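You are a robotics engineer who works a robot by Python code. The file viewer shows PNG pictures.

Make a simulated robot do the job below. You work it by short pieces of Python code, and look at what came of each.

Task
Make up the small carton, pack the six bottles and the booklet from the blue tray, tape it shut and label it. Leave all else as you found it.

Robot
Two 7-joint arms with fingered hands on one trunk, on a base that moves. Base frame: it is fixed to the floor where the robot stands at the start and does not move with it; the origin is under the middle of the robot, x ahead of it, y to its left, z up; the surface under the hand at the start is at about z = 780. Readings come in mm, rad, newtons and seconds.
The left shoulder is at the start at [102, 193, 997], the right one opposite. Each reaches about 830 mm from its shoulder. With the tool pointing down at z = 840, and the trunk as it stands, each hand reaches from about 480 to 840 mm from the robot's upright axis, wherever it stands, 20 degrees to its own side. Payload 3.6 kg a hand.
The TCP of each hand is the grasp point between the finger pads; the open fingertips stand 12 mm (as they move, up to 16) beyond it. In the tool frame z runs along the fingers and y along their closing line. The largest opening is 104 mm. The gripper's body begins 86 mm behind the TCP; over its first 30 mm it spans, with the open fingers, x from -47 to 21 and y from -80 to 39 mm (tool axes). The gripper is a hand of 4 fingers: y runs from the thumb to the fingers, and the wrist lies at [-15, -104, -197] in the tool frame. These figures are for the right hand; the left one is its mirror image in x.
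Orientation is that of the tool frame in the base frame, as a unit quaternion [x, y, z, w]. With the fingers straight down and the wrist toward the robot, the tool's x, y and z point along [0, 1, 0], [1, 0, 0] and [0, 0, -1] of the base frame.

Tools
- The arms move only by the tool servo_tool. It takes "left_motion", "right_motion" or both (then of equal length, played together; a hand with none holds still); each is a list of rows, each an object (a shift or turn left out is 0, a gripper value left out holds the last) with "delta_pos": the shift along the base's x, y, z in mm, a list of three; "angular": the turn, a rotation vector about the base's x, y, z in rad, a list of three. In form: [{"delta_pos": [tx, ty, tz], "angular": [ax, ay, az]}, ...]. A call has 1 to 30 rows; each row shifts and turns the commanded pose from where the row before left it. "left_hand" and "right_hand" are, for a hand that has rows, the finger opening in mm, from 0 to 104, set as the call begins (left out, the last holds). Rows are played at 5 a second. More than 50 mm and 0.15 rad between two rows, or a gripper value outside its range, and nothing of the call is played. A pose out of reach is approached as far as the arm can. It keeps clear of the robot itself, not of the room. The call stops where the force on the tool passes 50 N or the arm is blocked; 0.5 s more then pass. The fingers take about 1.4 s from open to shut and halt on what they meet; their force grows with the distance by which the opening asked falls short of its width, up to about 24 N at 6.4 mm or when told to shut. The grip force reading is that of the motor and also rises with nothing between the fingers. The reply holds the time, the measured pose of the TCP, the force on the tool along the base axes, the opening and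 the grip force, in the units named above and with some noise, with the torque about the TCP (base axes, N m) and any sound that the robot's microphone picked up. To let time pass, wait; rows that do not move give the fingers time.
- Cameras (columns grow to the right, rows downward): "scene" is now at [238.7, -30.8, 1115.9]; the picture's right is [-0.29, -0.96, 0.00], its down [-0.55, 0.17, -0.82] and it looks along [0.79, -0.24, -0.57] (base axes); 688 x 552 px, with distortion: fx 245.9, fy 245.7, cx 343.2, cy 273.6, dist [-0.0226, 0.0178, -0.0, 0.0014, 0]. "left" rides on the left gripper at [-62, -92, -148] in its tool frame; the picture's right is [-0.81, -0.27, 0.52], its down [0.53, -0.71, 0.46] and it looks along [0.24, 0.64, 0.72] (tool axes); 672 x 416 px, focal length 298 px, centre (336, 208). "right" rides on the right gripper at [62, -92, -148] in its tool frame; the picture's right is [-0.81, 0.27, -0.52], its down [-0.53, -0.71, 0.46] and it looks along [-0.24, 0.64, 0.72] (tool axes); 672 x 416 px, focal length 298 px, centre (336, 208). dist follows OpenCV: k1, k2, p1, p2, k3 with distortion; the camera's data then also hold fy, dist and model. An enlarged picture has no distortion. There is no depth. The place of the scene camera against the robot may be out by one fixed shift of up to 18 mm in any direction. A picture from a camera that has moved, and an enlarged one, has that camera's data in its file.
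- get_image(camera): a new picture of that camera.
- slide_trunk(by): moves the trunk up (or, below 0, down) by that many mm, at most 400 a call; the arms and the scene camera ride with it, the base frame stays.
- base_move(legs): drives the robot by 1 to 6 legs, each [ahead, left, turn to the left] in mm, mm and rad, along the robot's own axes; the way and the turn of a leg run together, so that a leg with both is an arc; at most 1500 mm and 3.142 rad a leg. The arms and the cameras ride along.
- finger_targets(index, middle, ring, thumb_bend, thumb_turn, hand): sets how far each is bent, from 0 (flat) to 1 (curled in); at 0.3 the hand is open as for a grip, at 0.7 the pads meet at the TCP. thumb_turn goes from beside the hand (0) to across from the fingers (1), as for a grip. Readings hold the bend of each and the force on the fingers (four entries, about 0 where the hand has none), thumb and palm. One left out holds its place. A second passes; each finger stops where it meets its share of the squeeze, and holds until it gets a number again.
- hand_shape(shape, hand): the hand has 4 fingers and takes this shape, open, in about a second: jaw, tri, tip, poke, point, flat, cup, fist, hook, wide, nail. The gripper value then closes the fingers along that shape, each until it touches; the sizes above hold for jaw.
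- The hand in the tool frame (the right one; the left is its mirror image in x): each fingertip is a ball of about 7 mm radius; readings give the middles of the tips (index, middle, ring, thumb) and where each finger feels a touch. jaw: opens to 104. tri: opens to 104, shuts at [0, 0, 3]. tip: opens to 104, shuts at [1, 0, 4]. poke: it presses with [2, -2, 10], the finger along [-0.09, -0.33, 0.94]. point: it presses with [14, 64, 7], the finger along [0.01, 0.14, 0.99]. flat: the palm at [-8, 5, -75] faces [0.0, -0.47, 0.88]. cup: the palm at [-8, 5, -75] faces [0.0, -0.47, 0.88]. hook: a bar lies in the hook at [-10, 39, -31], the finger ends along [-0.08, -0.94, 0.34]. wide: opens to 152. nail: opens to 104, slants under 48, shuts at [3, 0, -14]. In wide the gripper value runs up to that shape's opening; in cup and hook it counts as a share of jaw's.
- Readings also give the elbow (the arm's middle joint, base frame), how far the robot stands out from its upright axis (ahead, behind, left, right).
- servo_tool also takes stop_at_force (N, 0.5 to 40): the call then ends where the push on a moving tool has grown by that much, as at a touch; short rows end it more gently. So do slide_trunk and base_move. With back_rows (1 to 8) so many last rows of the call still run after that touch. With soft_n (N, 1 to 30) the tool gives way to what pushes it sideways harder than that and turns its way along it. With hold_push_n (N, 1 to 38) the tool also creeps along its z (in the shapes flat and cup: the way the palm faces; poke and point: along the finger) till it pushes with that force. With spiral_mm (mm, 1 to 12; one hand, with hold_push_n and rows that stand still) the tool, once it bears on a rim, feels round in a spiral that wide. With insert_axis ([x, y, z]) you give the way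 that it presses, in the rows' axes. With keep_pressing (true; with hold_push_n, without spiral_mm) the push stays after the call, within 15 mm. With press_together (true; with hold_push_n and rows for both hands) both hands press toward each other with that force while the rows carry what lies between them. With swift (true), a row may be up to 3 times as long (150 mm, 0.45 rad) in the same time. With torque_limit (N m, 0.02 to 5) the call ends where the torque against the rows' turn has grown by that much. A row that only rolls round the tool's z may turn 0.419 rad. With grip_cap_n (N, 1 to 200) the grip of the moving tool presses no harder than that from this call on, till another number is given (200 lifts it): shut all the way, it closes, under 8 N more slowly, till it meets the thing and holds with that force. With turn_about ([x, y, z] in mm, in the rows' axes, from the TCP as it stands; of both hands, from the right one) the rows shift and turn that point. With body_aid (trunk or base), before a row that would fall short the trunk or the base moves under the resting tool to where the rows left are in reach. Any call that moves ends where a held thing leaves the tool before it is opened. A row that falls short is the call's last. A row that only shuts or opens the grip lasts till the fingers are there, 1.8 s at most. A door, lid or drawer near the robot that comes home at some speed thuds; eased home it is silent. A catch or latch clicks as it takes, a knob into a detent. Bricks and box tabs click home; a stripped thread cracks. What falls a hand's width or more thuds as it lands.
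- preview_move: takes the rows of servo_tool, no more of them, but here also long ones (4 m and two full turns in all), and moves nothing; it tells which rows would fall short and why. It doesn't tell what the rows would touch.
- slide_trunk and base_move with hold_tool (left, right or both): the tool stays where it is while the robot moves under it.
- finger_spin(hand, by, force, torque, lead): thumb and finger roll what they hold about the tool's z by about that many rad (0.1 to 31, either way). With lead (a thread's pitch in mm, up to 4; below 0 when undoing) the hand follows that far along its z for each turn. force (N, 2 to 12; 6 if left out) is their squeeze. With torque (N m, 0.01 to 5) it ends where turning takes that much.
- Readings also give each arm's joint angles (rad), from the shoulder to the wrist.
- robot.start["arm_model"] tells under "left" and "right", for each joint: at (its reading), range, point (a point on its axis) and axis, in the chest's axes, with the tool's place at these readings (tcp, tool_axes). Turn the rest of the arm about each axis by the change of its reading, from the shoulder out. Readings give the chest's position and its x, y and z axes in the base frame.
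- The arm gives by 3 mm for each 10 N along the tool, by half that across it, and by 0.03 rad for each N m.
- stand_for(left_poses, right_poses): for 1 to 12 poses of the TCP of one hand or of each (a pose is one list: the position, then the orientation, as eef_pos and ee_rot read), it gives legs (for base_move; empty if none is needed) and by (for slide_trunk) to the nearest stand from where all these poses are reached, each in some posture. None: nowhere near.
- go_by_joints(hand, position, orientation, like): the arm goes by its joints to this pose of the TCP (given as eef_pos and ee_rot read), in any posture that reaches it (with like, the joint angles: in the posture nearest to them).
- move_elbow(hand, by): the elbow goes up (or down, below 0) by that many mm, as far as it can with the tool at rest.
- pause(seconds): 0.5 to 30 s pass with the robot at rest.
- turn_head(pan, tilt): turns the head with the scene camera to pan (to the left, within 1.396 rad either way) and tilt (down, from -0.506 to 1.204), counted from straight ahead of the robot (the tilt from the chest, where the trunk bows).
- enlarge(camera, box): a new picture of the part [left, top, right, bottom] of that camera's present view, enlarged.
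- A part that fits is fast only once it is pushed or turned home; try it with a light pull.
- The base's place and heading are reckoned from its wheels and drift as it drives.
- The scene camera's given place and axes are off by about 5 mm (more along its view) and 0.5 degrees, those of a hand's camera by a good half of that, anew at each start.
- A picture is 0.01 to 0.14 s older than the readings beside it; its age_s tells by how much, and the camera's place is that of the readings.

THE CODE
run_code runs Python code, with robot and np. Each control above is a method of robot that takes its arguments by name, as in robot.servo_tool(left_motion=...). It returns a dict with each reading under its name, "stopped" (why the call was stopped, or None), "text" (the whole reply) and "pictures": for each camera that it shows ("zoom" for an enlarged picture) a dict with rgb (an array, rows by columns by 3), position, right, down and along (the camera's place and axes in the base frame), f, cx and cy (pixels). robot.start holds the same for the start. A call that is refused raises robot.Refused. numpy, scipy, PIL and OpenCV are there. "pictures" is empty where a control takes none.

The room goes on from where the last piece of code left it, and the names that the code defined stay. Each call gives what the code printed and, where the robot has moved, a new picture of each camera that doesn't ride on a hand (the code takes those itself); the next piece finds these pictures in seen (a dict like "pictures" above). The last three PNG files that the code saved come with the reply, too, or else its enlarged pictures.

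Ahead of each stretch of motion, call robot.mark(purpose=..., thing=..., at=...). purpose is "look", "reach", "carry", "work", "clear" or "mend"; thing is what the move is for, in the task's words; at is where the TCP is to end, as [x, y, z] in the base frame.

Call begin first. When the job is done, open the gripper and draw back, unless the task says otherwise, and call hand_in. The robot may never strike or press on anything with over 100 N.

Request:
begin()

```text
The code runs in /workdir/runs/start0.
t: 0.0
left_eef_pos: [549.1, 12.4, 925.2]
left_ee_rot: [0.707, 0.707, 0.0, 0.0]
left_contact_force: [-0.9, 0.2, 0.4]
left_wrist_torque: [0.06, -0.01, -0.03]
left_finger_gap: 103.7
left_grasp_force: 0.1
left_shape: jaw
left_bend: [0.3, 0.3, 0.3, 0.3, 0.97]
left_finger forces: [0.1, 0.0, 0.0, 0.0, 0.1, 0.0]
left_fingertips: [[-5.7, 58.0, 2.9], [11.0, 59.8, 3.8], [27.7, 59.8, -0.5], [-0.3, -59.3, 2.5]]
left_joint angles: [2.061, 0.307, -0.946, 1.885, 0.855, -2.011, 1.157]
left_elbow: [405.8, 263.2, 962.8]
right_eef_pos: [454.8, -374.7, 916.1]
right_ee_rot: [0.707, 0.707, 0.0, 0.0]
right_contact_force: [0.4, 0.4, -0.3]
right_wrist_torque: [0.02, -0.06, 0.02]
right_finger_gap: 103.4
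right_grasp_force: 0.1
right_shape: jaw
right_bend: [0.3, 0.3, 0.3, 0.3, 0.97]
right_finger forces: [0.1, 0.0, 0.0, 0.0, 0.0, 0.0]
right_fingertips: [[5.8, 58.4, 3.3], [-10.8, 58.7, 3.8], [-27.9, 58.7, 0.2], [0.3, -58.9, 1.9]]
right_joint angles: [1.056, 2.07, -0.295, 2.147, 1.733, -0.848, 0.504]
right_elbow: [76.7, -471.1, 1137.1]
trunk travel left (down, up): [-225.0, 311.0]
robot x, y, heading: [-1.1, -5.3, -0.005]
stands out: [624.0, 294.0, 333.0, 545.0]
chest position: [86.2, -0.4, 1008.9]
chest axes: [[0.7872, 0.0, -0.6166], [0.0, 1.0, 0.0], [0.6166, 0.0, 0.7872]]
head pan, tilt: [-0.295, 0.606]
at 0 s; pictures: scene
```

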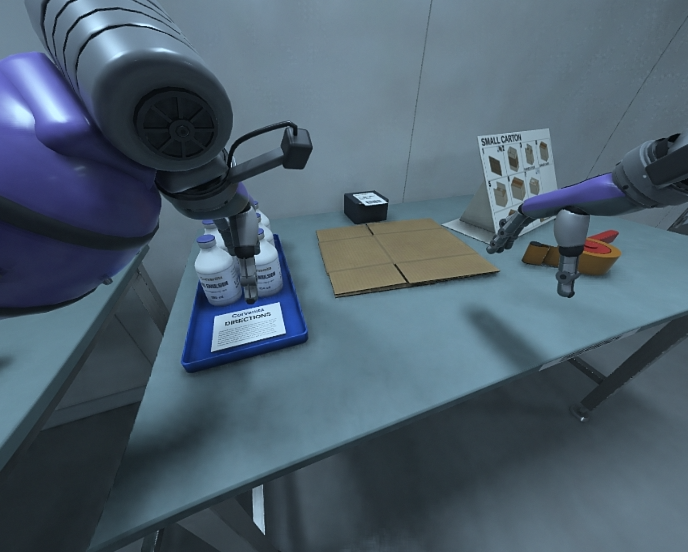

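```python
import numpy as np, cv2, json
from PIL import Image
print(robot.start.keys())
print({k:v for k,v in robot.start['pictures']['scene'].items() if k!='rgb'})
print(robot.start['arm_model'])
r=robot.enlarge(camera='scene',box=[440,110,590,250])
Image.fromarray(r['pictures']['zoom']['rgb']).save('a.png')
print({k:v for k,v in r['pictures']['zoom'].items() if k!='rgb'}, r['pictures']['zoom']['rgb'].shape)
r=robot.get_image(camera='left'); Image.fromarray(r['pictures']['left']['rgb']).save('b.png')
r=robot.get_image(camera='right'); Image.fromarray(r['pictures']['right']['rgb']).save('c.png')
```

```text
dict_keys(['stopped', 'text', 't', 'left_eef_pos', 'left_ee_rot', 'left_contact_force', 'left_wrist_torque', 'left_finger_gap', 'left_grasp_force', 'left_shape', 'left_bend', 'left_finger forces', 'left_fingertips', 'left_joint angles', 'left_elbow', 'right_eef_pos', 'right_ee_rot', 'right_contact_force', 'right_wrist_torque', 'right_finger_gap', 'right_grasp_force', 'right_shape', 'right_bend', 'right_finger forces', 'right_fingertips', 'right_joint angles', 'right_elbow', 'trunk travel left (down, up)', 'robot x, y, heading', 'stands out', 'chest position', 'chest axes', 'head pan, tilt', 'pictures', 'arm_model'])
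{'position': array([ 238.7,  -30.8, 1115.9]), 'right': array([-0.2902, -0.957 ,  0.    ]), 'down': array([-0.5452,  0.1653, -0.8218]), 'along': array([ 0.7865, -0.2385, -0.5697]), 'f': 245.9, 'cx': 343.2, 'cy': 273.6, 'fy': 245.7, 'dist': array([-0.0226,  0.0178, -0.    ,  0.0014,  0.    ]), 'model': 'radial', 'age_s': 0.032}
{'left': {'at': [2.06211, 0.30753, -0.94579, 1.88565, 0.85556, -2.0101, 1.15715], 'range': [[-1.15192, 2.96706], [-0.40143, 2.56563], [-2.56563, 2.56563], [0.03491, 2.51327], [-2.86234, 2.86234], [-2.00713, 2.00713], [-3.00197, 3.00197]], 'point': [[20.0, 124.6, 0.0], [20.0, 192.6, 0.0], [98.7, 220.9, 42.1], [280.5, 264.5, 158.7], [274.0, 189.6, 219.4], [211.9, 27.3, 309.8], [265.1, 27.3, 295.6]], 'axis': [[0.0, -1.0, 0.0], [-0.4718, 0.0, 0.8817], [-0.8404, -0.3027, -0.4496], [0.5388, -0.5577, -0.6315], [0.317, 0.8286, -0.4614], [-0.2359, -0.4023, -0.8846], [-0.9662, -0.0001, 0.2577]], 'slides': [False, False, False, False, False, False, False], 'tcp': [415.8, 12.3, 218.9], 'tool_axes': [[-0.0002, 1.0, -0.0004], [0.7873, 0.0004, 0.6165], [0.6165, -0.0002, -0.7873]]}, 'right': {'at': [1.05645, 2.06944, -0.29583, 2.14745, 1.73398, -0.84823, 0.50423], 'range': [[-1.15192, 2.96706], [-0.40143, 2.56563], [-2.56563, 2.56563], [0.03491, 2.51327], [-2.86234, 2.86234], [-2.00713, 2.00713], [-3.00197, 3.00197]], 'point': [[20.0, -124.6, 0.0], [20.0, -192.6, 0.0], [-19.0, -274.8, 22.0], [-89.7, -470.7, 94.0], [-14.4, -461.0, 153.8], [143.9, -390.1, 244.7], [197.1, -390.1, 230.6]], 'axis': [[0.0, -1.0, 0.0], [-0.4919, 0.0, -0.8707], [-0.4164, -0.8782, 0.2353], [-0.588, 0.4575, 0.667], [0.8083, 0.362, 0.4643], [0.1241, -0.8757, 0.4666], [0.9663, -0.0003, -0.2576]], 'slides': [False, False, False, False, False, False, False], 'tcp': [347.8, -375.2, 153.9], 'tool_axes':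 [[0.0003, 1.0, 0.0002], [0.7872, -0.0004, 0.6167], [0.6167, 0.0, -0.7872]]}}
{'position': array([ 238.7,  -30.8, 1115.9]), 'right': array([-0.2902, -0.957 ,  0.    ]), 'down': array([-0.5452,  0.1653, -0.8218]), 'along': array([ 0.7865, -0.2385, -0.5697]), 'f': 955.2, 'cx': -323.9, 'cy': 639.7, 'age_s': 0.032} (548, 688, 3)
at 0 s; pictures: a.png, b.png, c.png
```

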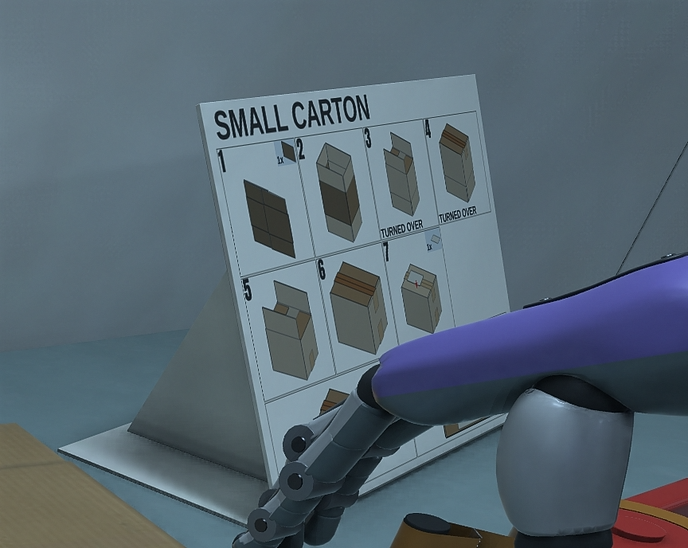

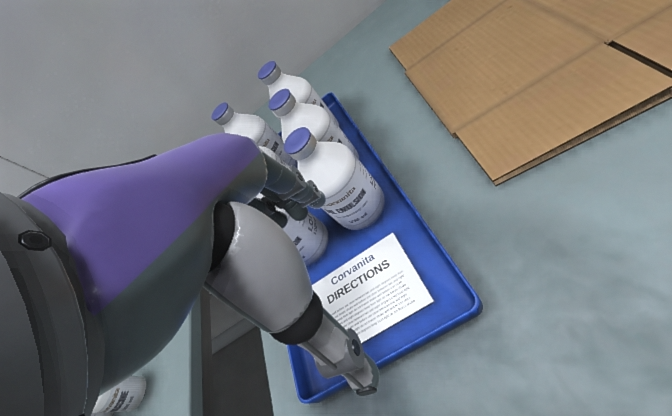

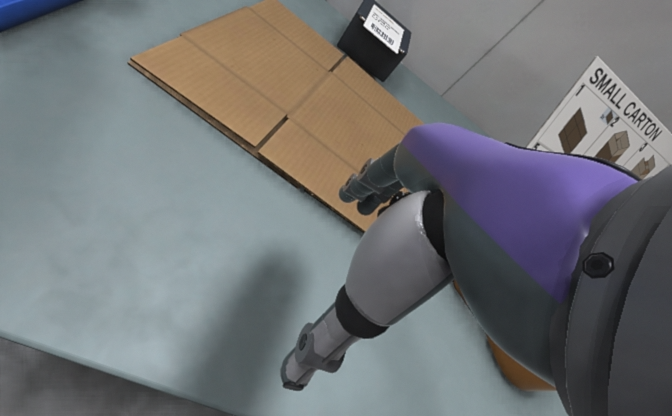

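```python
def zoom(box,name,cam='scene'):
    r=robot.enlarge(camera=cam,box=box)
    p=r['pictures']['zoom']
    Image.fromarray(p['rgb']).save(name)
    return p
z1=zoom([478,135,558,205],'a.png')
z2=zoom([305,180,510,310],'b.png')
z3=zoom([510,205,635,300],'c.png')
```

```text
at 0 s; pictures: a.png, b.png, c.png
```

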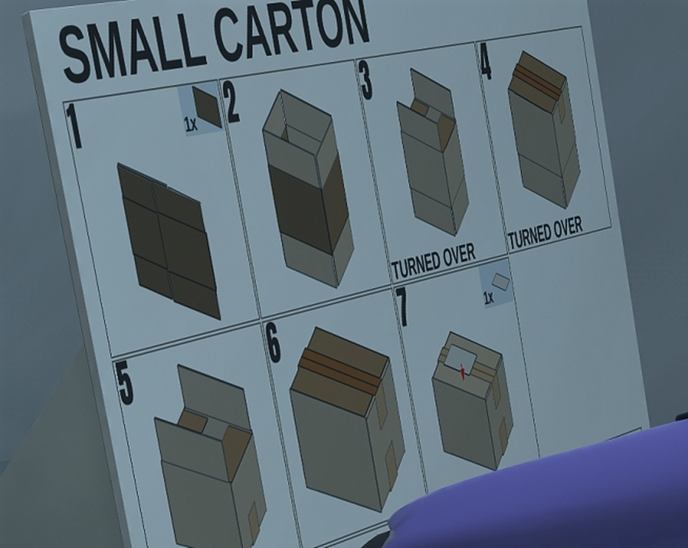

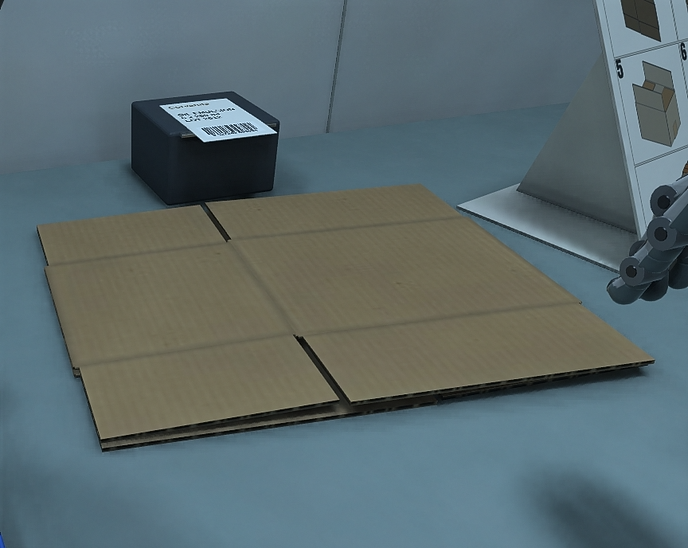

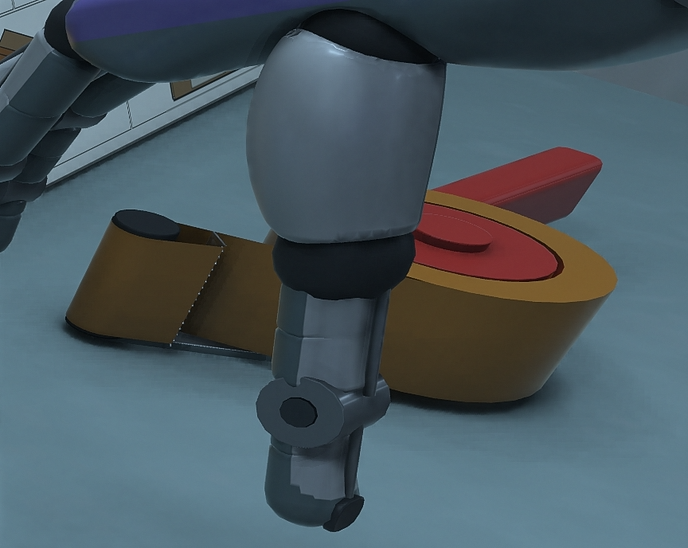

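```python
from scipy.spatial.transform import Rotation as Rot
np.set_printoptions(precision=1,suppress=True,linewidth=150)
def ray(p,u,v):
    if 'dist' in p and p.get('dist') is not None:
        K=np.array([[p['f'],0,p['cx']],[0,p.get('fy',p['f']),p['cy']],[0,0,1]])
        x,y=cv2.undistortPoints(np.array([[[u,v]]],float),K,np.array(p['dist'],float))[0,0]
    else:
        x,y=(u-p['cx'])/p['f'],(v-p['cy'])/p.get('fy',p['f'])
    d=x*np.array(p['right'])+y*np.array(p['down'])+np.array(p['along'])
    return np.array(p['position'],float),d/np.linalg.norm(d)
def onz(p,u,v,z=780):
    o,d=ray(p,u,v); return o+d*(z-o[2])/d[2]
def onplane(p,u,v,P0,n):
    o,d=ray(p,u,v); return o+d*np.dot(np.array(P0)-o,n)/np.dot(d,n)
def proj(p,P):
    q=np.array(P,float)-np.array(p['position'])
    c=np.array([q@p['right'],q@p['down'],q@p['along']])
    if 'dist' in p and p.get('dist') is not None:
        K=np.array([[p['f'],0,p['cx']],[0,p.get('fy',p['f']),p['cy']],[0,0,1]])
        return cv2.projectPoints(c[None],np.zeros(3),np.zeros(3),K,np.array(p['dist'],float))[0][0,0]
    return np.array([p['f']*c[0]/c[2]+p['cx'],p.get('fy',p['f'])*c[1]/c[2]+p['cy']])
def tri(obs):
    A=np.zeros((3,3));b=np.zeros(3);rs=[]
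    for p,u,v in obs:
        o,d=ray(p,u,v);M=np.eye(3)-np.outer(d,d);A+=M;b+=M@o;rs.append((o,M))
    X=np.linalg.solve(A,b)
    return X,[round(float(np.linalg.norm(M@(X-o))),1) for o,M in rs]
def img(cam,name=None):
    p=robot.get_image(camera=cam)['pictures'][cam]
    if name: Image.fromarray(p['rgb']).save(name)
    return p
S0=img('scene');L0=img('left');R0=img('right')
for nm,uv in dict(nl=(101,439),nr=(654,361),fl=(38,226),fr=(418,184),slotn=(345,402),slotn2=(297,336),slotf=(228,241),slotf2=(203,205),crl=(80,367),crr=(580,303),cfl=(46,266),cfr=(461,217)).items():
    print(nm,onz(z2,*uv,788))
print('low',onz(z2,103,451,780))
print(tri([(z2,101,439),(L0,495,181),(R0,130,59)]))
print(tri([(z2,297,336),(L0,608,43),(R0,287,117)]))
print(tri([(z2,38,226),(L0,480,0),(R0,270,-2)]))
for uv in [(88,548),(540,365),(688,310),(135,420),(185,225),(440,200),(186,372),(308,340),(277,234)]:
    print(uv,onz(S0,*uv))
print('tape',onz(z3,70,325),onz(z3,480,410),onz(z3,600,160,810))
print('labelbox',onz(z2,172,205),onz(z2,272,190),onz(z2,133,170))
print('card',onz(z2,457,208),onz(z2,620,272))
z4=zoom([170,190,320,380],'a.png')
z5=zoom([340,182,396,228],'b.png')
z6=zoom([320,0,440,90],'c.png',cam='right')
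```

```text
nl [ 623.9 -129.9  788. ]
nr [ 593.6 -529.4  788. ]
fl [ 942.6 -155.9  788. ]
fr [ 928.8 -554.9  788. ]
slotn [ 614.  -294.8  788. ]
slotn2 [ 697.4 -301.3  788. ]
slotf [ 861.3 -314.   788. ]
slotf2 [ 943.2 -321.5  788. ]
crl [ 704.8 -136.7  788. ]
crr [ 676.6 -538.3  788. ]
cfl [ 861.5 -146.1  788. ]
cfr [ 845.  -547.6  788. ]
low [ 621.6 -130.4  780. ]
(array([ 623.9, -125.1,  788.3]), [4.6, 4.9, 1.3])
(array([ 693.8, -293.1,  790.7]), [5.4, 5.1, 2.1])
(array([ 771.5, -176. ,  869.4]), [50.0, 32.8, 19.9])
(88, 548) [351.4 177.6 780. ]
(540, 365) [ 372.7 -392.9  780. ]
(688, 310) [ 390.5 -773.2  780. ]
(135, 420) [462.4 183.3 780. ]
(185, 225) [1135.9  259.   780. ]
(440, 200) [1108.8 -723.9  780. ]
(186, 372) [519.4 135.5 780. ]
(308, 340) [527.2 -54.7 780. ]
(277, 234) [971.4 -36.  780. ]
tape [ 620.3 -631.6  780. ] [ 518.  -737.6  780. ] [ 632.4 -975.7  810. ]
labelbox [ 969.5 -298.6  780. ] [ 975.7 -411.9  780. ] [1072.2 -289.1  780. ]
card [ 879.5 -569.5  780. ] [ 721.4 -622.4  780. ]
at 0 s; pictures: a.png, b.png, c.png
```

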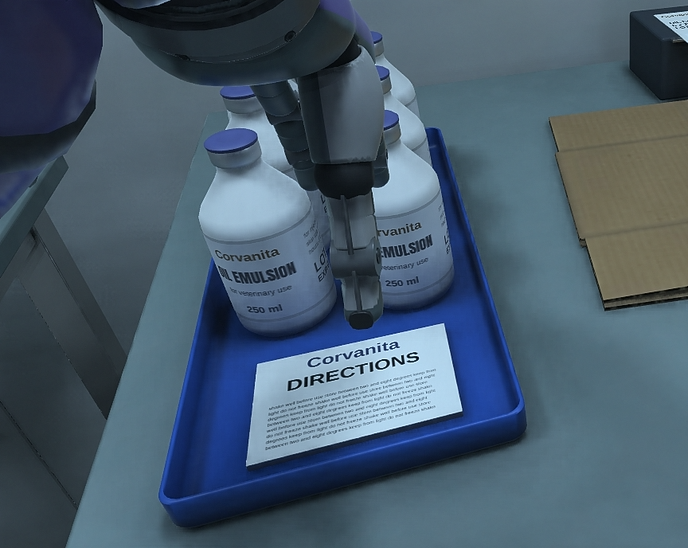

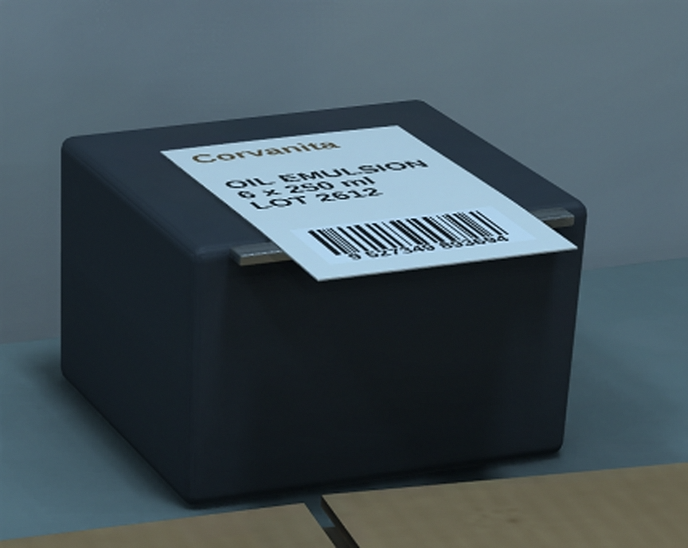

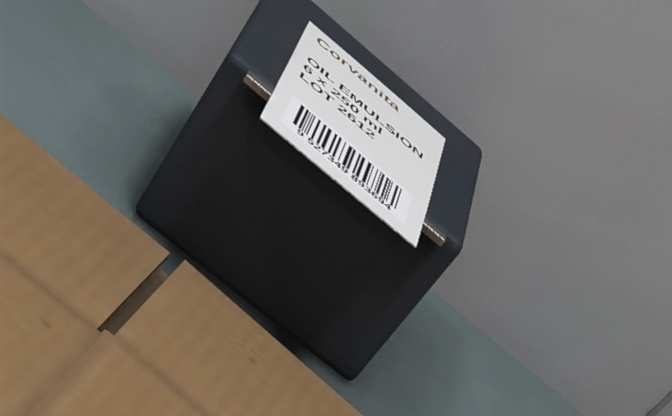

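```python
robot.mark(purpose='look',thing='the bench, card and tape gun',at=[455,-375,916])
r=robot.turn_head(pan=0.9,tilt=0.5)
SL=img('scene','a.png')
r=robot.turn_head(pan=-0.8,tilt=0.5)
SR=img('scene','b.png')
print(r['text'])
```

```text
t: 3.9
left_eef_pos: [549.1, 12.4, 925.2]
left_ee_rot: [0.707, 0.707, 0.0, 0.0]
left_contact_force: [0.6, -0.2, -1.1]
left_wrist_torque: [0.0, -0.01, -0.05]
left_finger_gap: 103.7
left_grasp_force: 0.1
left_shape: jaw
left_bend: [0.3, 0.3, 0.3, 0.3, 0.97]
left_finger forces: [0.0, 0.0, 0.1, 0.1, 0.1, 0.0]
left_fingertips: [[-5.7, 58.0, 2.9], [11.0, 59.8, 3.8], [27.7, 59.8, -0.5], [-0.3, -59.3, 2.5]]
left_joint angles: [2.061, 0.307, -0.946, 1.885, 0.855, -2.011, 1.157]
left_elbow: [405.8, 263.2, 962.8]
right_eef_pos: [454.8, -374.7, 916.1]
right_ee_rot: [0.707, 0.707, 0.0, 0.0]
right_contact_force: [-0.7, -0.3, 0.7]
right_wrist_torque: [0.01, 0.0, 0.02]
right_finger_gap: 103.4
right_grasp_force: 0.0
right_shape: jaw
right_bend: [0.3, 0.3, 0.3, 0.3, 0.97]
right_finger forces: [0.0, 0.1, 0.1, 0.0, 0.0, 0.1]
right_fingertips: [[5.8, 58.4, 3.3], [-10.8, 58.7, 3.8], [-27.9, 58.7, 0.2], [0.3, -58.9, 1.9]]
right_joint angles: [1.056, 2.07, -0.295, 2.147, 1.733, -0.848, 0.504]
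right_elbow: [76.7, -471.1, 1137.1]
trunk travel left (down, up): [-225.0, 311.0]
robot x, y, heading: [-1.1, -5.3, -0.005]
stands out: [624.0, 294.0, 333.0, 545.0]
chest position: [86.2, -0.4, 1008.9]
chest axes: [[0.7872, 0.0, -0.6166], [0.0, 1.0, 0.0], [0.6166, 0.0, 0.7872]]
head pan, tilt: [-0.799, 0.499]
at 4 s; pictures: scene, a.png, b.png
```

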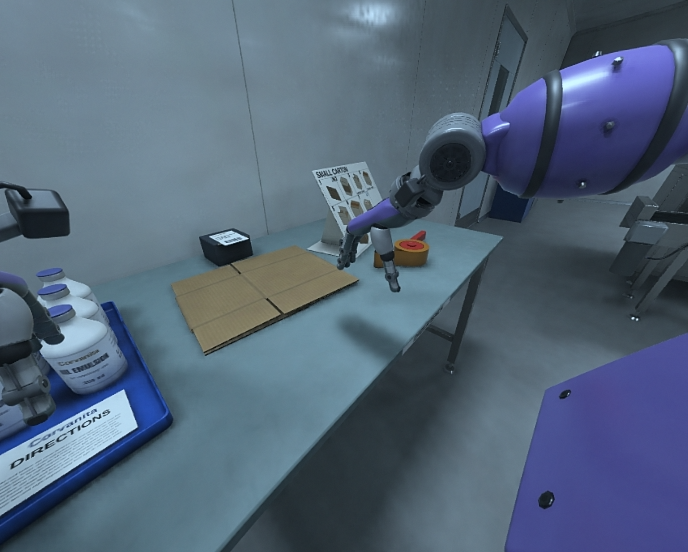

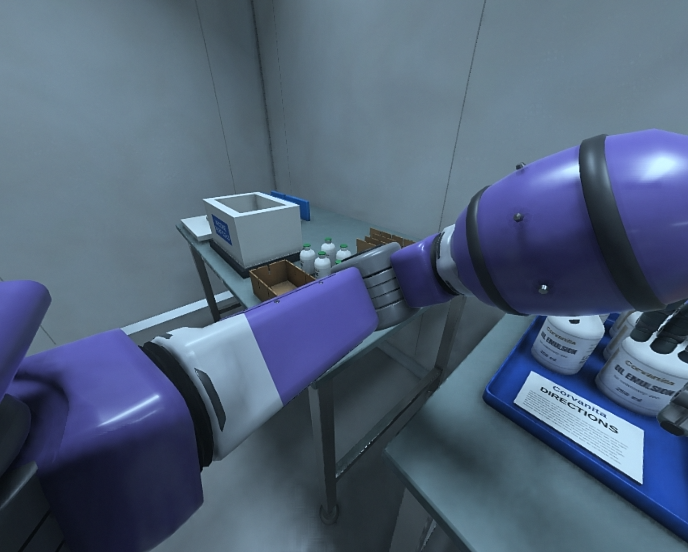

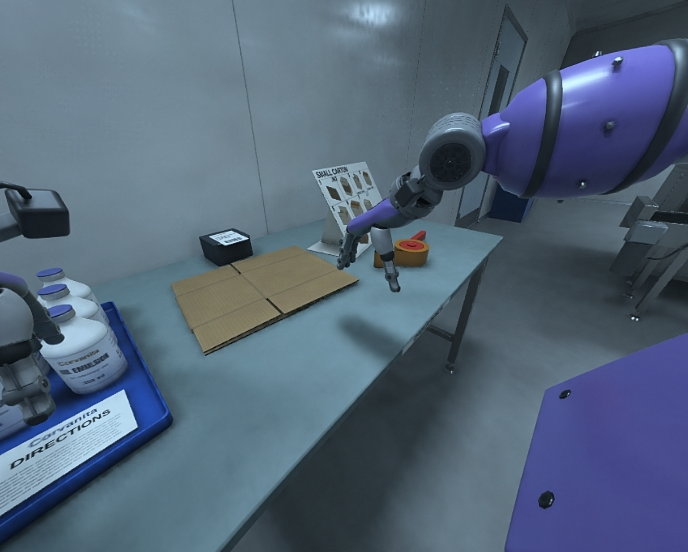

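```python
robot.mark(purpose='look',thing='room for the base at the bench',at=[455,-375,916])
r=robot.turn_head(pan=-0.3,tilt=1.1)
SD=img('scene')
print({k:v for k,v in SD.items() if k!='rgb'})
# bottles
for a,b in [((232,141),(297,140)),]:
    pass
print(tri([(z4,390,117),(L0,297,140)]))
print(tri([(z4,380,72),(L0,279,99)]))
print(tri([(z4,374,37),(L0,266,69)]))
print('label',tri([(z5,318,279),(z6,261,118)]),tri([(z5,577,248),(z6,416,246)]),tri([(z5,162,152),(z6,309,22)]),tri([(z5,399,125),(z6,445,139)]))
```

```text
{'position': array([ 207.1,  -21.7, 1070.9]), 'right': array([-0.3, -1. ,  0. ]), 'down': array([-0.9,  0.3, -0.5]), 'along': array([ 0.4, -0.1, -0.9]), 'f': 245.9, 'cx': 343.2, 'cy': 273.6, 'fy': 245.7, 'dist': array([-0.,  0., -0.,  0.,  0.]), 'model': 'radial', 'age_s': 0.025}
(array([639.7,  -3.7, 947.4]), [6.6, 6.6])
(array([692.5,  -1.8, 955.2]), [5.6, 5.6])
(array([736. ,  -1.2, 963.8]), [5.0, 5.0])
label (array([ 923. , -310.3,  861.6]), [1.9, 1.9]) (array([ 924.6, -384. ,  862.3]), [2.2, 2.2]) (array([1032. , -304.8,  863.1]), [2.0, 2.0]) (array([1034.2, -378.8,  863.8]), [2.0, 2.0])
at 5 s; pictures: scene
```

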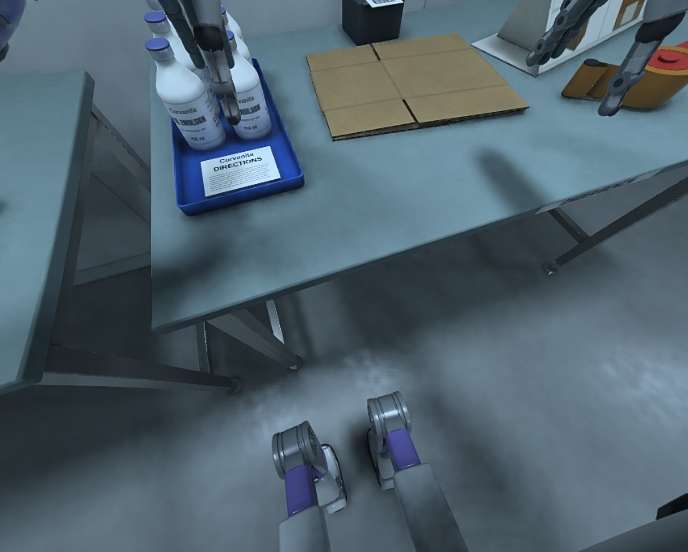

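```python
np.set_printoptions(precision=2,suppress=True,linewidth=150)
z7=zoom([130,0,320,230],'a.png')
print('basefront',onz(z4,283,336,783),onz(z4,410,310,783))
print('knees',[onz(SD,295,425,z) for z in (200,300,400,500)])
print('legs',onz(SD,295,366,0),onz(SD,550,270,0),onz(SD,233,387,0))
print('edge',onz(SD,152,330),onz(SD,400,251),onz(SD,680,160))
```

```text
basefront [656.55  92.7  783.  ] [659.57   6.77 783.  ]
knees [array([181.21, 140.32, 200.  ]), array([184.19, 121.71, 300.  ]), array([187.16, 103.11, 400.  ]), array([190.13,  84.51, 500.  ])]
legs [379.94 132.59   0.  ] [  444.59 -1166.24     0.  ] [375.   386.21   0.  ]
edge [344.47 175.93 780.  ] [ 359.18 -151.92  780.  ] [ 385.91 -667.39  780.  ]
at 5 s; pictures: a.png
```

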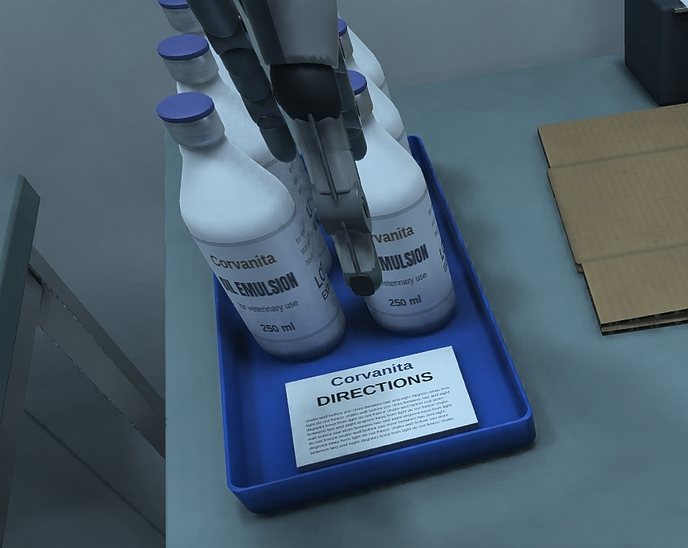

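```python
robot.mark(purpose='reach',thing='small carton',at=[549,-308,925])
r=robot.base_move(legs=[[0,-320,0]])
print(r['stopped'],r['robot x, y, heading'],r['left_eef_pos'],r['right_eef_pos'])
r=robot.turn_head(pan=-0.1,tilt=0.6)
S1=img('scene');L1=img('left','b.png');R1=img('right','c.png')
print(proj(S1,[750,-700,900]))
```

```text
None [-0.0, -323.8, 0.001] [549.5, -313.0, 925.6] [455.9, -699.9, 915.7]
[477.87 218.93]
at 10 s; pictures: scene, b.png, c.png
```

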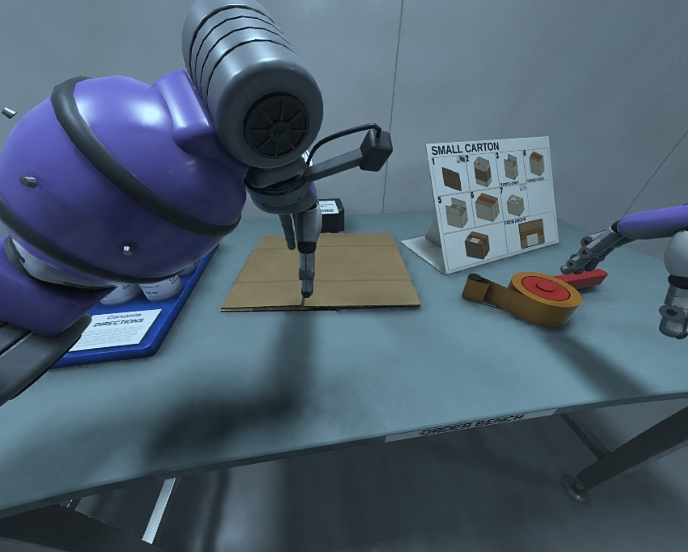

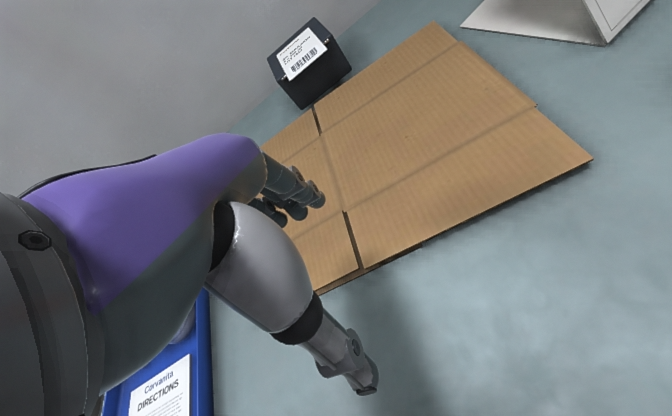

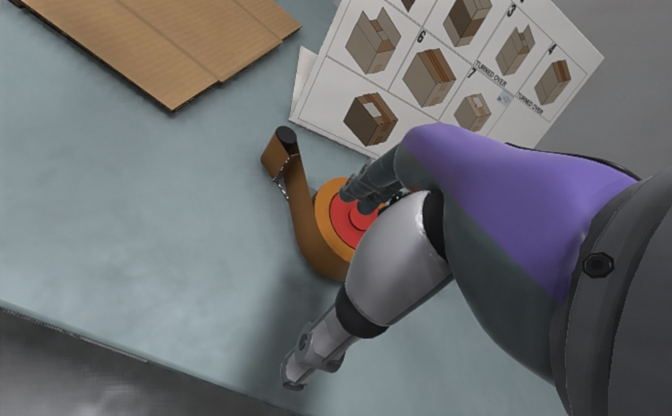

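```python
zc=zoom([440,195,565,280],'a.png')
zg=zoom([455,245,620,340],'b.png')
zg2=zoom([235,105,395,290],'c.png',cam='right')
```

```text
at 10 s; pictures: a.png, b.png, c.png
```

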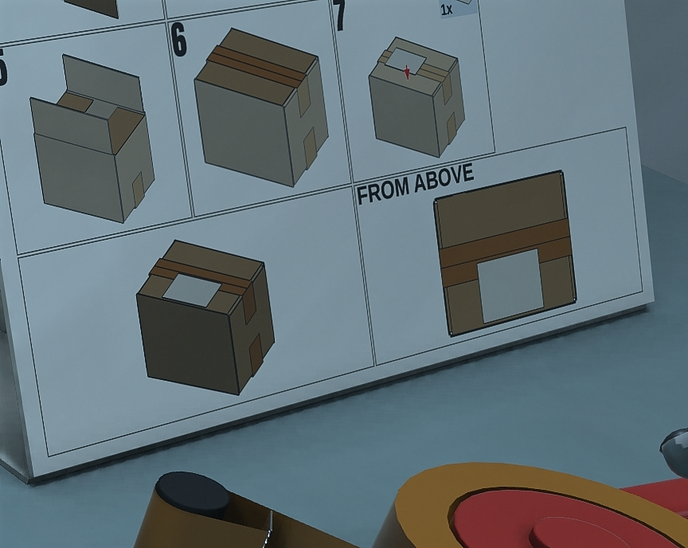

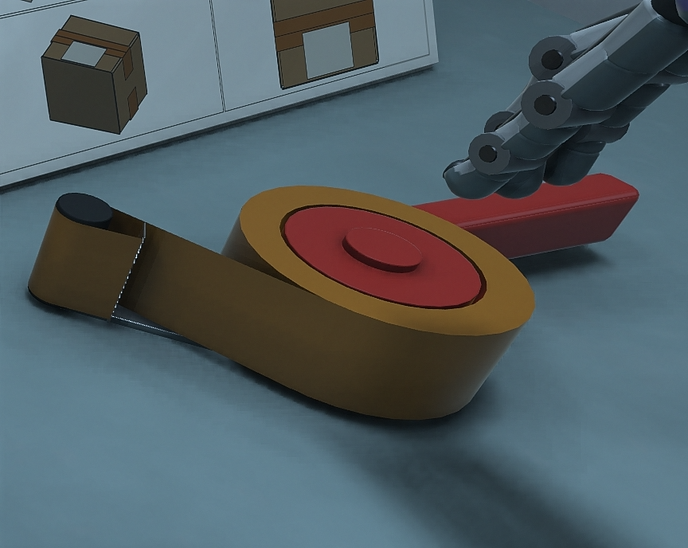

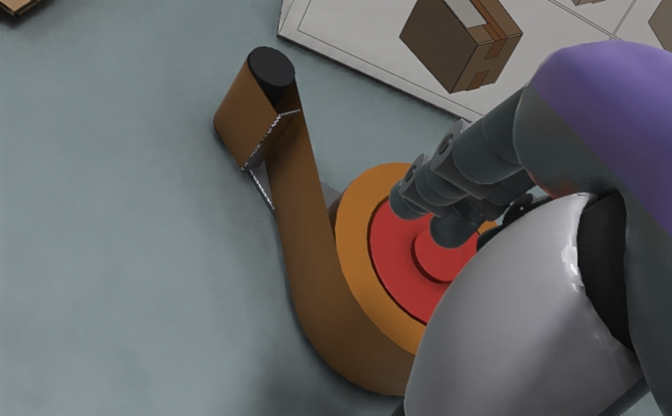

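```python
zg3=zoom([458,268,508,312],'a.png')
zg4=zoom([252,118,322,208],'b.png',cam='right')
zg5=zoom([545,255,615,305],'c.png')
print('roller top',tri([(zg,84,208),(zg2,272,66),(z3,145,223)]))
print('blade top',tri([(zg,143,237),(zg2,280,115),(z3,222,248)]))
print('blade bot',tri([(zg,111,320),(zg2,243,170),(z3,172,346)]))
print('hub top',tri([(zg,383,246),(zg2,447,245)]))
```

```text
roller top (array([ 610.22, -630.26,  839.7 ]), [1.9, 3.1, 1.8])
blade top (array([ 587.31, -645.66,  837.97]), [1.6, 3.3, 2.5])
blade bot (array([ 586.9 , -646.41,  789.41]), [1.9, 3.8, 2.5])
hub top (array([ 569.  , -743.06,  844.58]), [5.1, 5.1])
at 10 s; pictures: a.png, b.png, c.png
```

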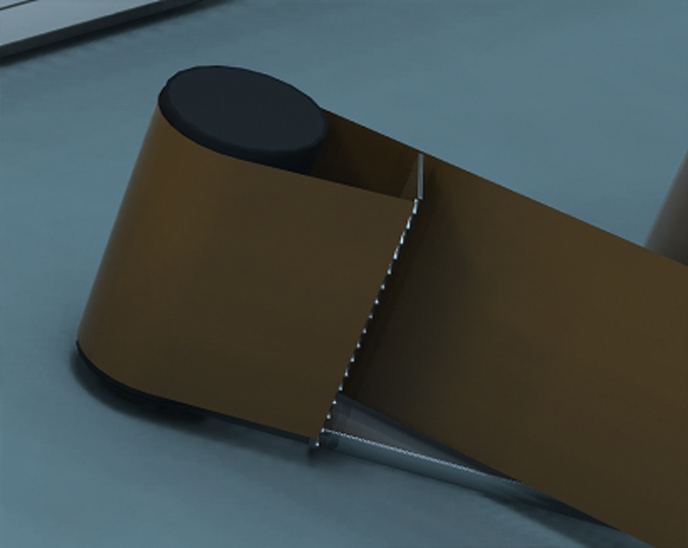

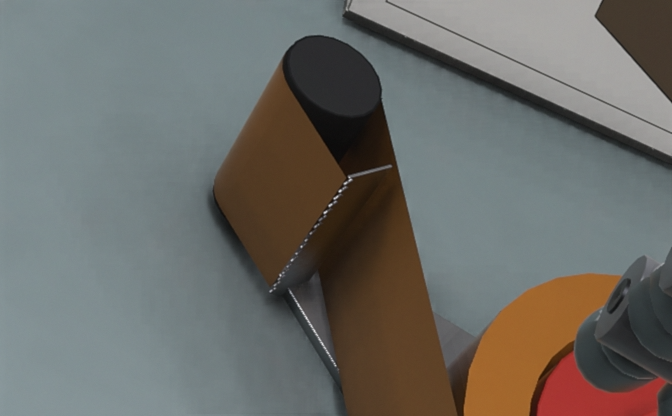

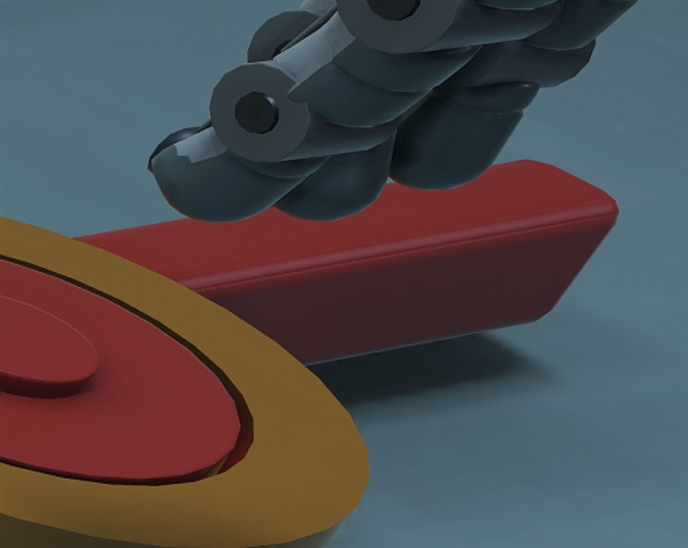

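```python
def projN(p,P):
    q=P-np.array(p['position'])
    c=np.stack([q@p['right'],q@p['down'],q@p['along']],-1)
    x=c[...,0]/c[...,2];y=c[...,1]/c[...,2]
    if p.get('dist') is not None:
        k1,k2,p1,p2,k3=p['dist'];r2=x*x+y*y;s=1+k1*r2+k2*r2**2+k3*r2**3
        x,y=x*s+2*p1*x*y+p2*(r2+2*x*x),y*s+p1*(r2+2*y*y)+2*p2*x*y
    return np.stack([p['f']*x+p['cx'],p.get('fy',p['f'])*y+p['cy']],-1)
def rect(p,z,x0,x1,y0,y1,s=2,grid=20,name=None):
    xs=np.arange(x1,x0,-1/s);ys=np.arange(y1,y0,-1/s)
    X,Y=np.meshgrid(xs,ys,indexing='ij')
    uv=projN(p,np.stack([X,Y,np.full_like(X,z)],-1)).astype(np.float32)
    im=cv2.remap(p['rgb'],uv[...,0],uv[...,1],cv2.INTER_LINEAR)
    im=np.clip(255*(im/255.)**0.7,0,255).astype(np.uint8)
    ov=im.copy()
    for x in range(int(np.ceil(x0/grid)*grid),int(x1),grid):
        v=int((x1-x)*s);cv2.line(ov,(0,v),(im.shape[1],v),(255,255,255),1)
    for y in range(int(np.ceil(y0/grid)*grid),int(y1),grid):
        u=int((y1-y)*s);cv2.line(ov,(u,0),(u,im.shape[0]),(255,255,255),1)
    im=cv2.addWeighted(im,0.8,ov,0.2,0)
    for x in range(int(np.ceil(x0/grid)*grid),int(x1),grid):
        cv2.putText(im,str(x),(0,int((x1-x)*s)),0,0.35,(255,255,0),1)
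    for y in range(int(np.ceil(y0/(2*grid))*2*grid),int(y1),2*grid):
        cv2.putText(im,str(y),(int((y1-y)*s)-12,10),0,0.35,(255,255,0),1)
    if name: Image.fromarray(im).save(name)
    return im
rect(zg,838,480,700,-960,-600,2.5,name='a.png')
rect(zg2,838,480,700,-960,-600,2.5,name='b.png')
rect(z3,838,480,700,-960,-600,2.5,name='c.png')
print(tri([(zg5,617,208),(z3,602,163)]),tri([(zg5,527,160),(z3,560,147)]))
for z in (820,825,830,835): print(z,onz(zg5,617,208,z),onz(z3,602,163,z))
```

```text
(array([ 612.25, -930.09,  824.  ]), [0.3, 0.3]) (array([ 627.67, -923.97,  826.4 ]), [0.2, 0.2])
820 [ 617.74 -938.67  820.  ] [ 616.9  -941.72  820.  ]
825 [ 611.43 -928.48  825.  ] [ 610.51 -926.33  825.  ]
830 [ 605.12 -918.3   830.  ] [ 604.12 -910.94  830.  ]
835 [ 598.8  -908.12  835.  ] [ 597.73 -895.55  835.  ]
at 10 s; pictures: a.png, b.png, c.png
```

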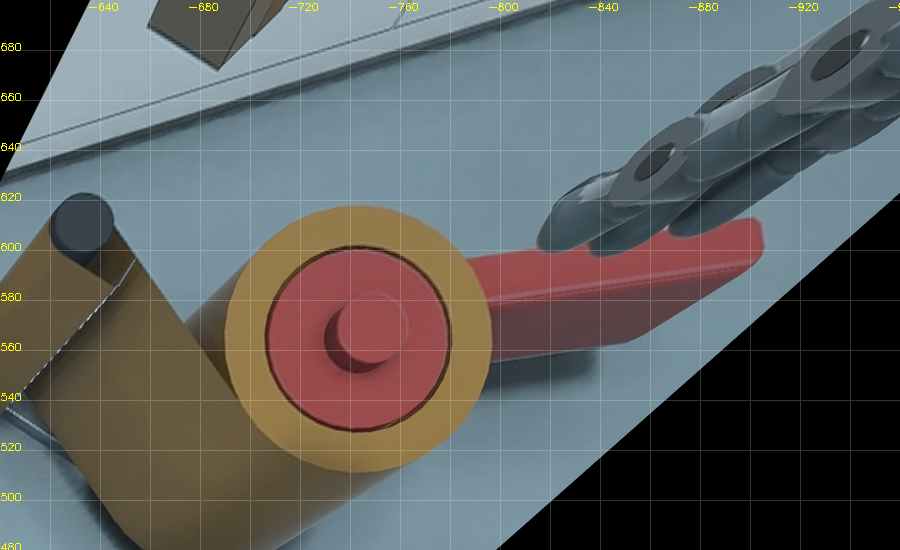

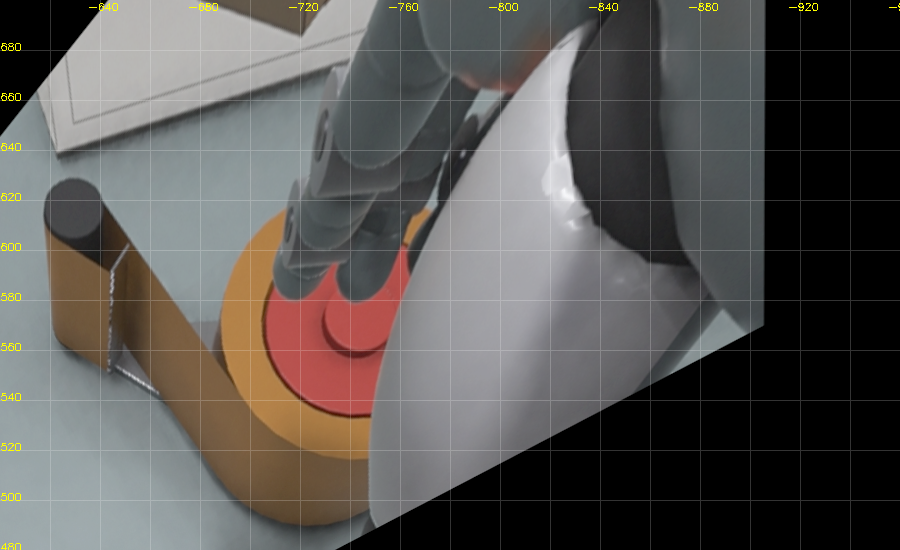

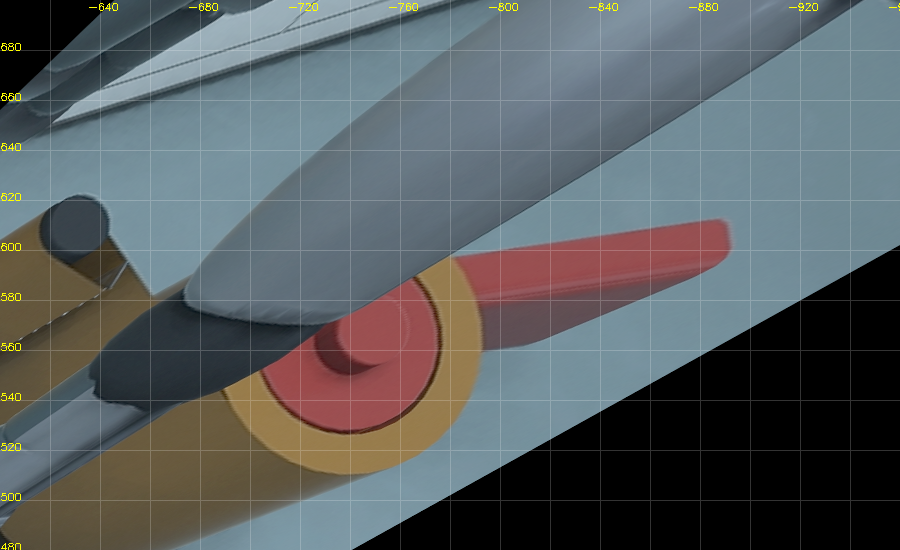

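```python
e1=zoom([215,285,290,325],'a.png')
e2=zoom([285,285,360,325],'b.png')
e3=zoom([355,285,430,325],'c.png')
```

```text
at 10 s; pictures: a.png, b.png, c.png
```

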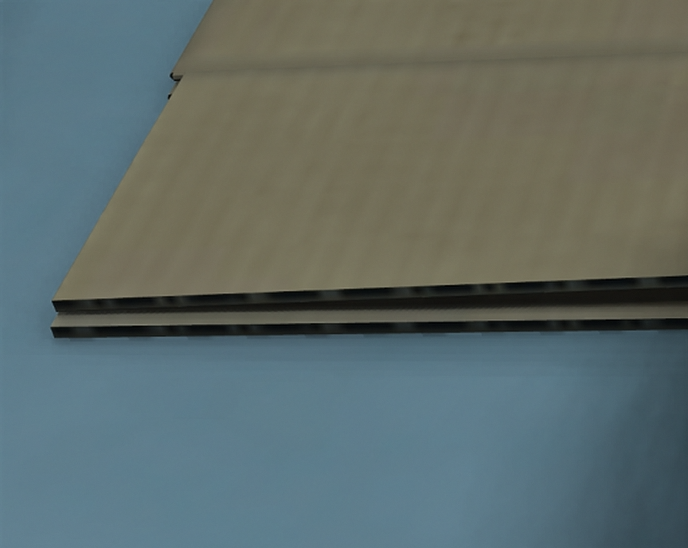

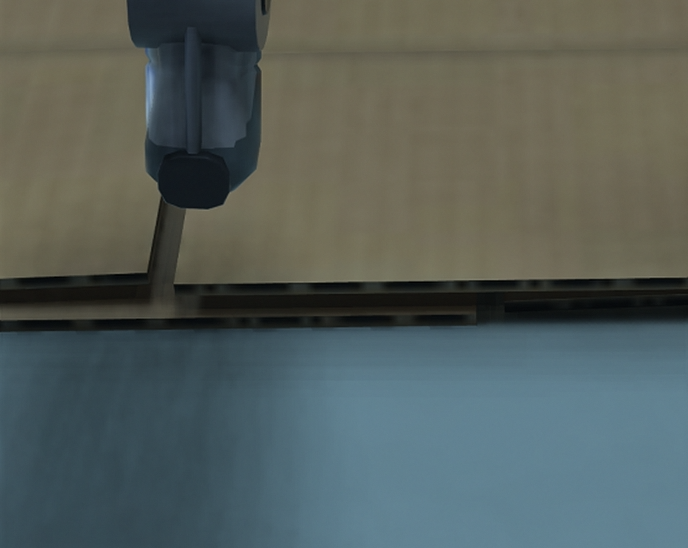

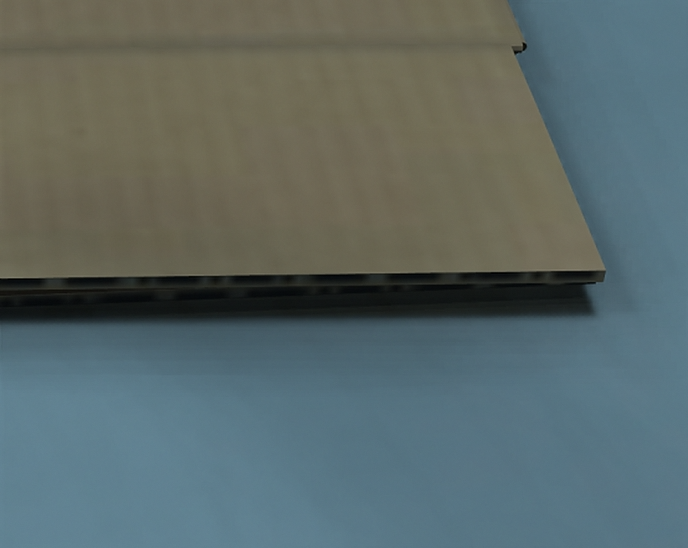

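```python
st=robot.get_image(camera='scene')
def pose(r,h): return np.array(r[h+'_eef_pos'],float),Rot.from_quat(r[h+'_ee_rot'])
print([k for k in st.keys()])
Pr=np.array([455.9,-699.9,915.7]);Rr=Rot.from_quat([.7071,.7071,0,0])
zh=zoom([555,190,688,345],'a.png')
for uv in [(463,180),(488,153),(545,103),(552,57)]:
    X=onplane(zg,*uv,Pr+Rr.apply([13,0,0]),Rr.apply([1,0,0])); print(uv,Rr.inv().apply(X-Pr))
zh2=zoom([240,100,420,310],'b.png')
```

```text
['stopped', 'text', 'taken', 'pictures']
(463, 180) [13.   51.85 -2.23]
(488, 153) [ 13.    49.43 -14.78]
(545, 103) [ 13.    42.43 -38.01]
(552, 57) [ 13.    48.2  -51.44]
at 10 s; pictures: a.png, b.png
```

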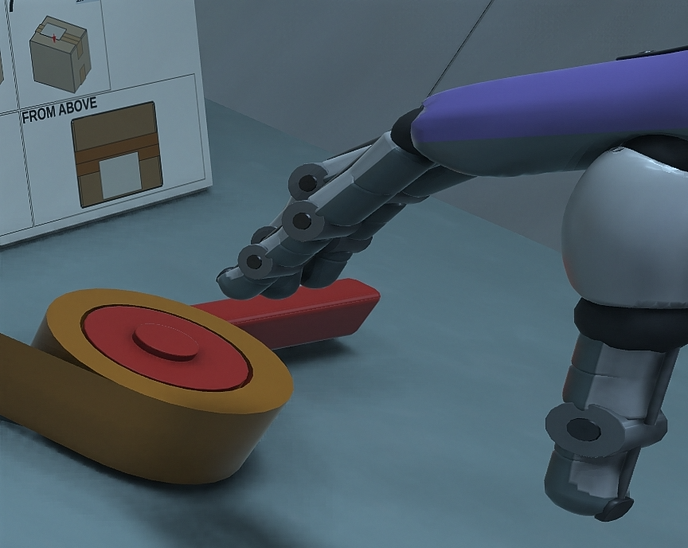

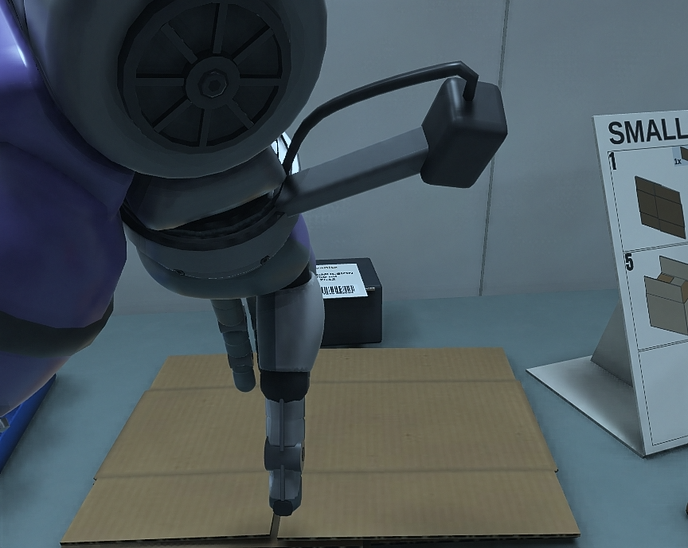

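```python
LAST={}
def upd(r):
    for k,v in r.items():
        if k not in('pictures','text'): LAST[k]=v
    return r
upd(r)
def P(h): return np.array(LAST[h+'_eef_pos'],float)
def Q(h): return Rot.from_quat(LAST[h+'_ee_rot'])
def RM(x=None,y=None,z=None):
    if x is None: x=np.cross(y,z)
    if y is None: y=np.cross(z,x)
    if z is None: z=np.cross(x,y)
    M=np.array([np.array(a,float)/np.linalg.norm(a) for a in (x,y,z)]).T
    return Rot.from_matrix(M)
DOWN=RM(x=[0,1,0],z=[0,0,-1])
def rx(a): return Rot.from_rotvec([np.radians(a),0,0])
def ry(a): return Rot.from_rotvec([0,np.radians(a),0])
def rz(a): return Rot.from_rotvec([0,0,np.radians(a)])
def rows_of(p0,q0,poses):
    out=[]
    for p,q in poses:
        out.append({'delta_pos':[float(a) for a in np.array(p)-p0],'angular':[float(a) for a in (q*q0.inv()).as_rotvec()]})
        p0,q0=np.array(p,float),q
    return out
def prev(left=None,right=None,shift=(0,0,0)):
    kw={}
    for h,w in (('left',left),('right',right)):
        if w: kw[h+'_motion']=rows_of(P(h),Q(h),[(np.array(p)+shift,q) for p,q in w])
    r=robot.preview_move(**kw); print(r['text']); return r
def show(r=None):
    r=r or LAST
    print('t',r.get('t'),'stopped',r.get('stopped'))
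    for h in('left','right'):
        print(h,r[h+'_eef_pos'],r[h+'_ee_rot'],'F',r[h+'_contact_force'],'T',r[h+'_wrist_torque'],'gap',r[h+'_finger_gap'],'ff',r[h+'_finger forces'])
        print('   q',r[h+'_joint angles'],'elb',r[h+'_elbow'])
    known=('left_','right_','t:','trunk travel','robot x','stands out','chest ','head pan')
    if 'text' in r:
        for l in r['text'].split('\n'):
            if not l.startswith(known): print('  >>',l)
def scoopR(beta): 
    b=np.radians(beta); return RM(x=[1,0,0],z=[0,np.cos(b),-np.sin(b)])
tipl=np.array([-11,85,-7.])
ws=[]
for th,sg in [(2,42),(30,50),(60,75),(90,105),(105,120)]:
    c=np.array([490,-375-165*np.cos(np.radians(th)),785+165*np.sin(np.radians(th))])
    q=scoopR(sg-38); ws.append((c-q.apply(tipl),q))
print([w[0] for w in ws])
prev(right=[(ws[0][0]+[0,0,60],ws[0][1])]+ws,shift=(130,0,0))
# left stop: fingers pointing right and down, palm down
def palmdownL(yaw,slope):  # flat-finger direction: yaw from +x, slope below horizontal
    return rz(yaw)*ry(slope-28)*DOWN
q=palmdownL(-90,40); print(q.apply([0,.88,.47]))
pl=np.array([490,-128,787])-q.apply([11,106,-19]); print(pl)
prev(left=[(pl+[0,0,60],q),(pl,q)],shift=(130,0,0))
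prev(left=[([720,-320,805],DOWN),([580,-320,805],DOWN)])
```

```text
[array([ 501.  , -526.99,  875.06]), array([ 501.  , -493.37,  949.19]), array([ 501.  , -400.76,  991.57]), array([ 501.  , -294.02,  976.77]), array([ 501.  , -247.15,  949.28])]
right hand would fall short: row 5, 6 (row 5: the arm would meet the other arm; short by 6.0 mm and 0.035 rad; no clear posture reaches the last pose from here; it does with the base 0.0 mm ahead and 200.0 to the left; with body_aid the robot looks for a place from which the rows are in reach)
right fingertips at the last pose, as now bent (base frame): [[637.0, -304.0, 938.0], [620.0, -305.0, 936.0], [603.0, -306.0, 940.0], [631.0, -189.0, 955.0]]
[ 0.   -0.76 -0.64]
[479.   -20.37 790.45]
every row is in reach
left fingertips at the last pose, as now bent (base frame): [[604.0, -77.0, 775.0], [621.0, -78.0, 774.0], [638.0, -80.0, 778.0], [610.0, 37.0, 801.0]]
every row is in reach
left fingertips at the last pose, as now bent (base frame): [[639.0, -326.0, 802.0], [640.0, -309.0, 801.0], [641.0, -292.0, 805.0], [522.0, -320.0, 803.0]]
at 10 s; pictures: scene
```

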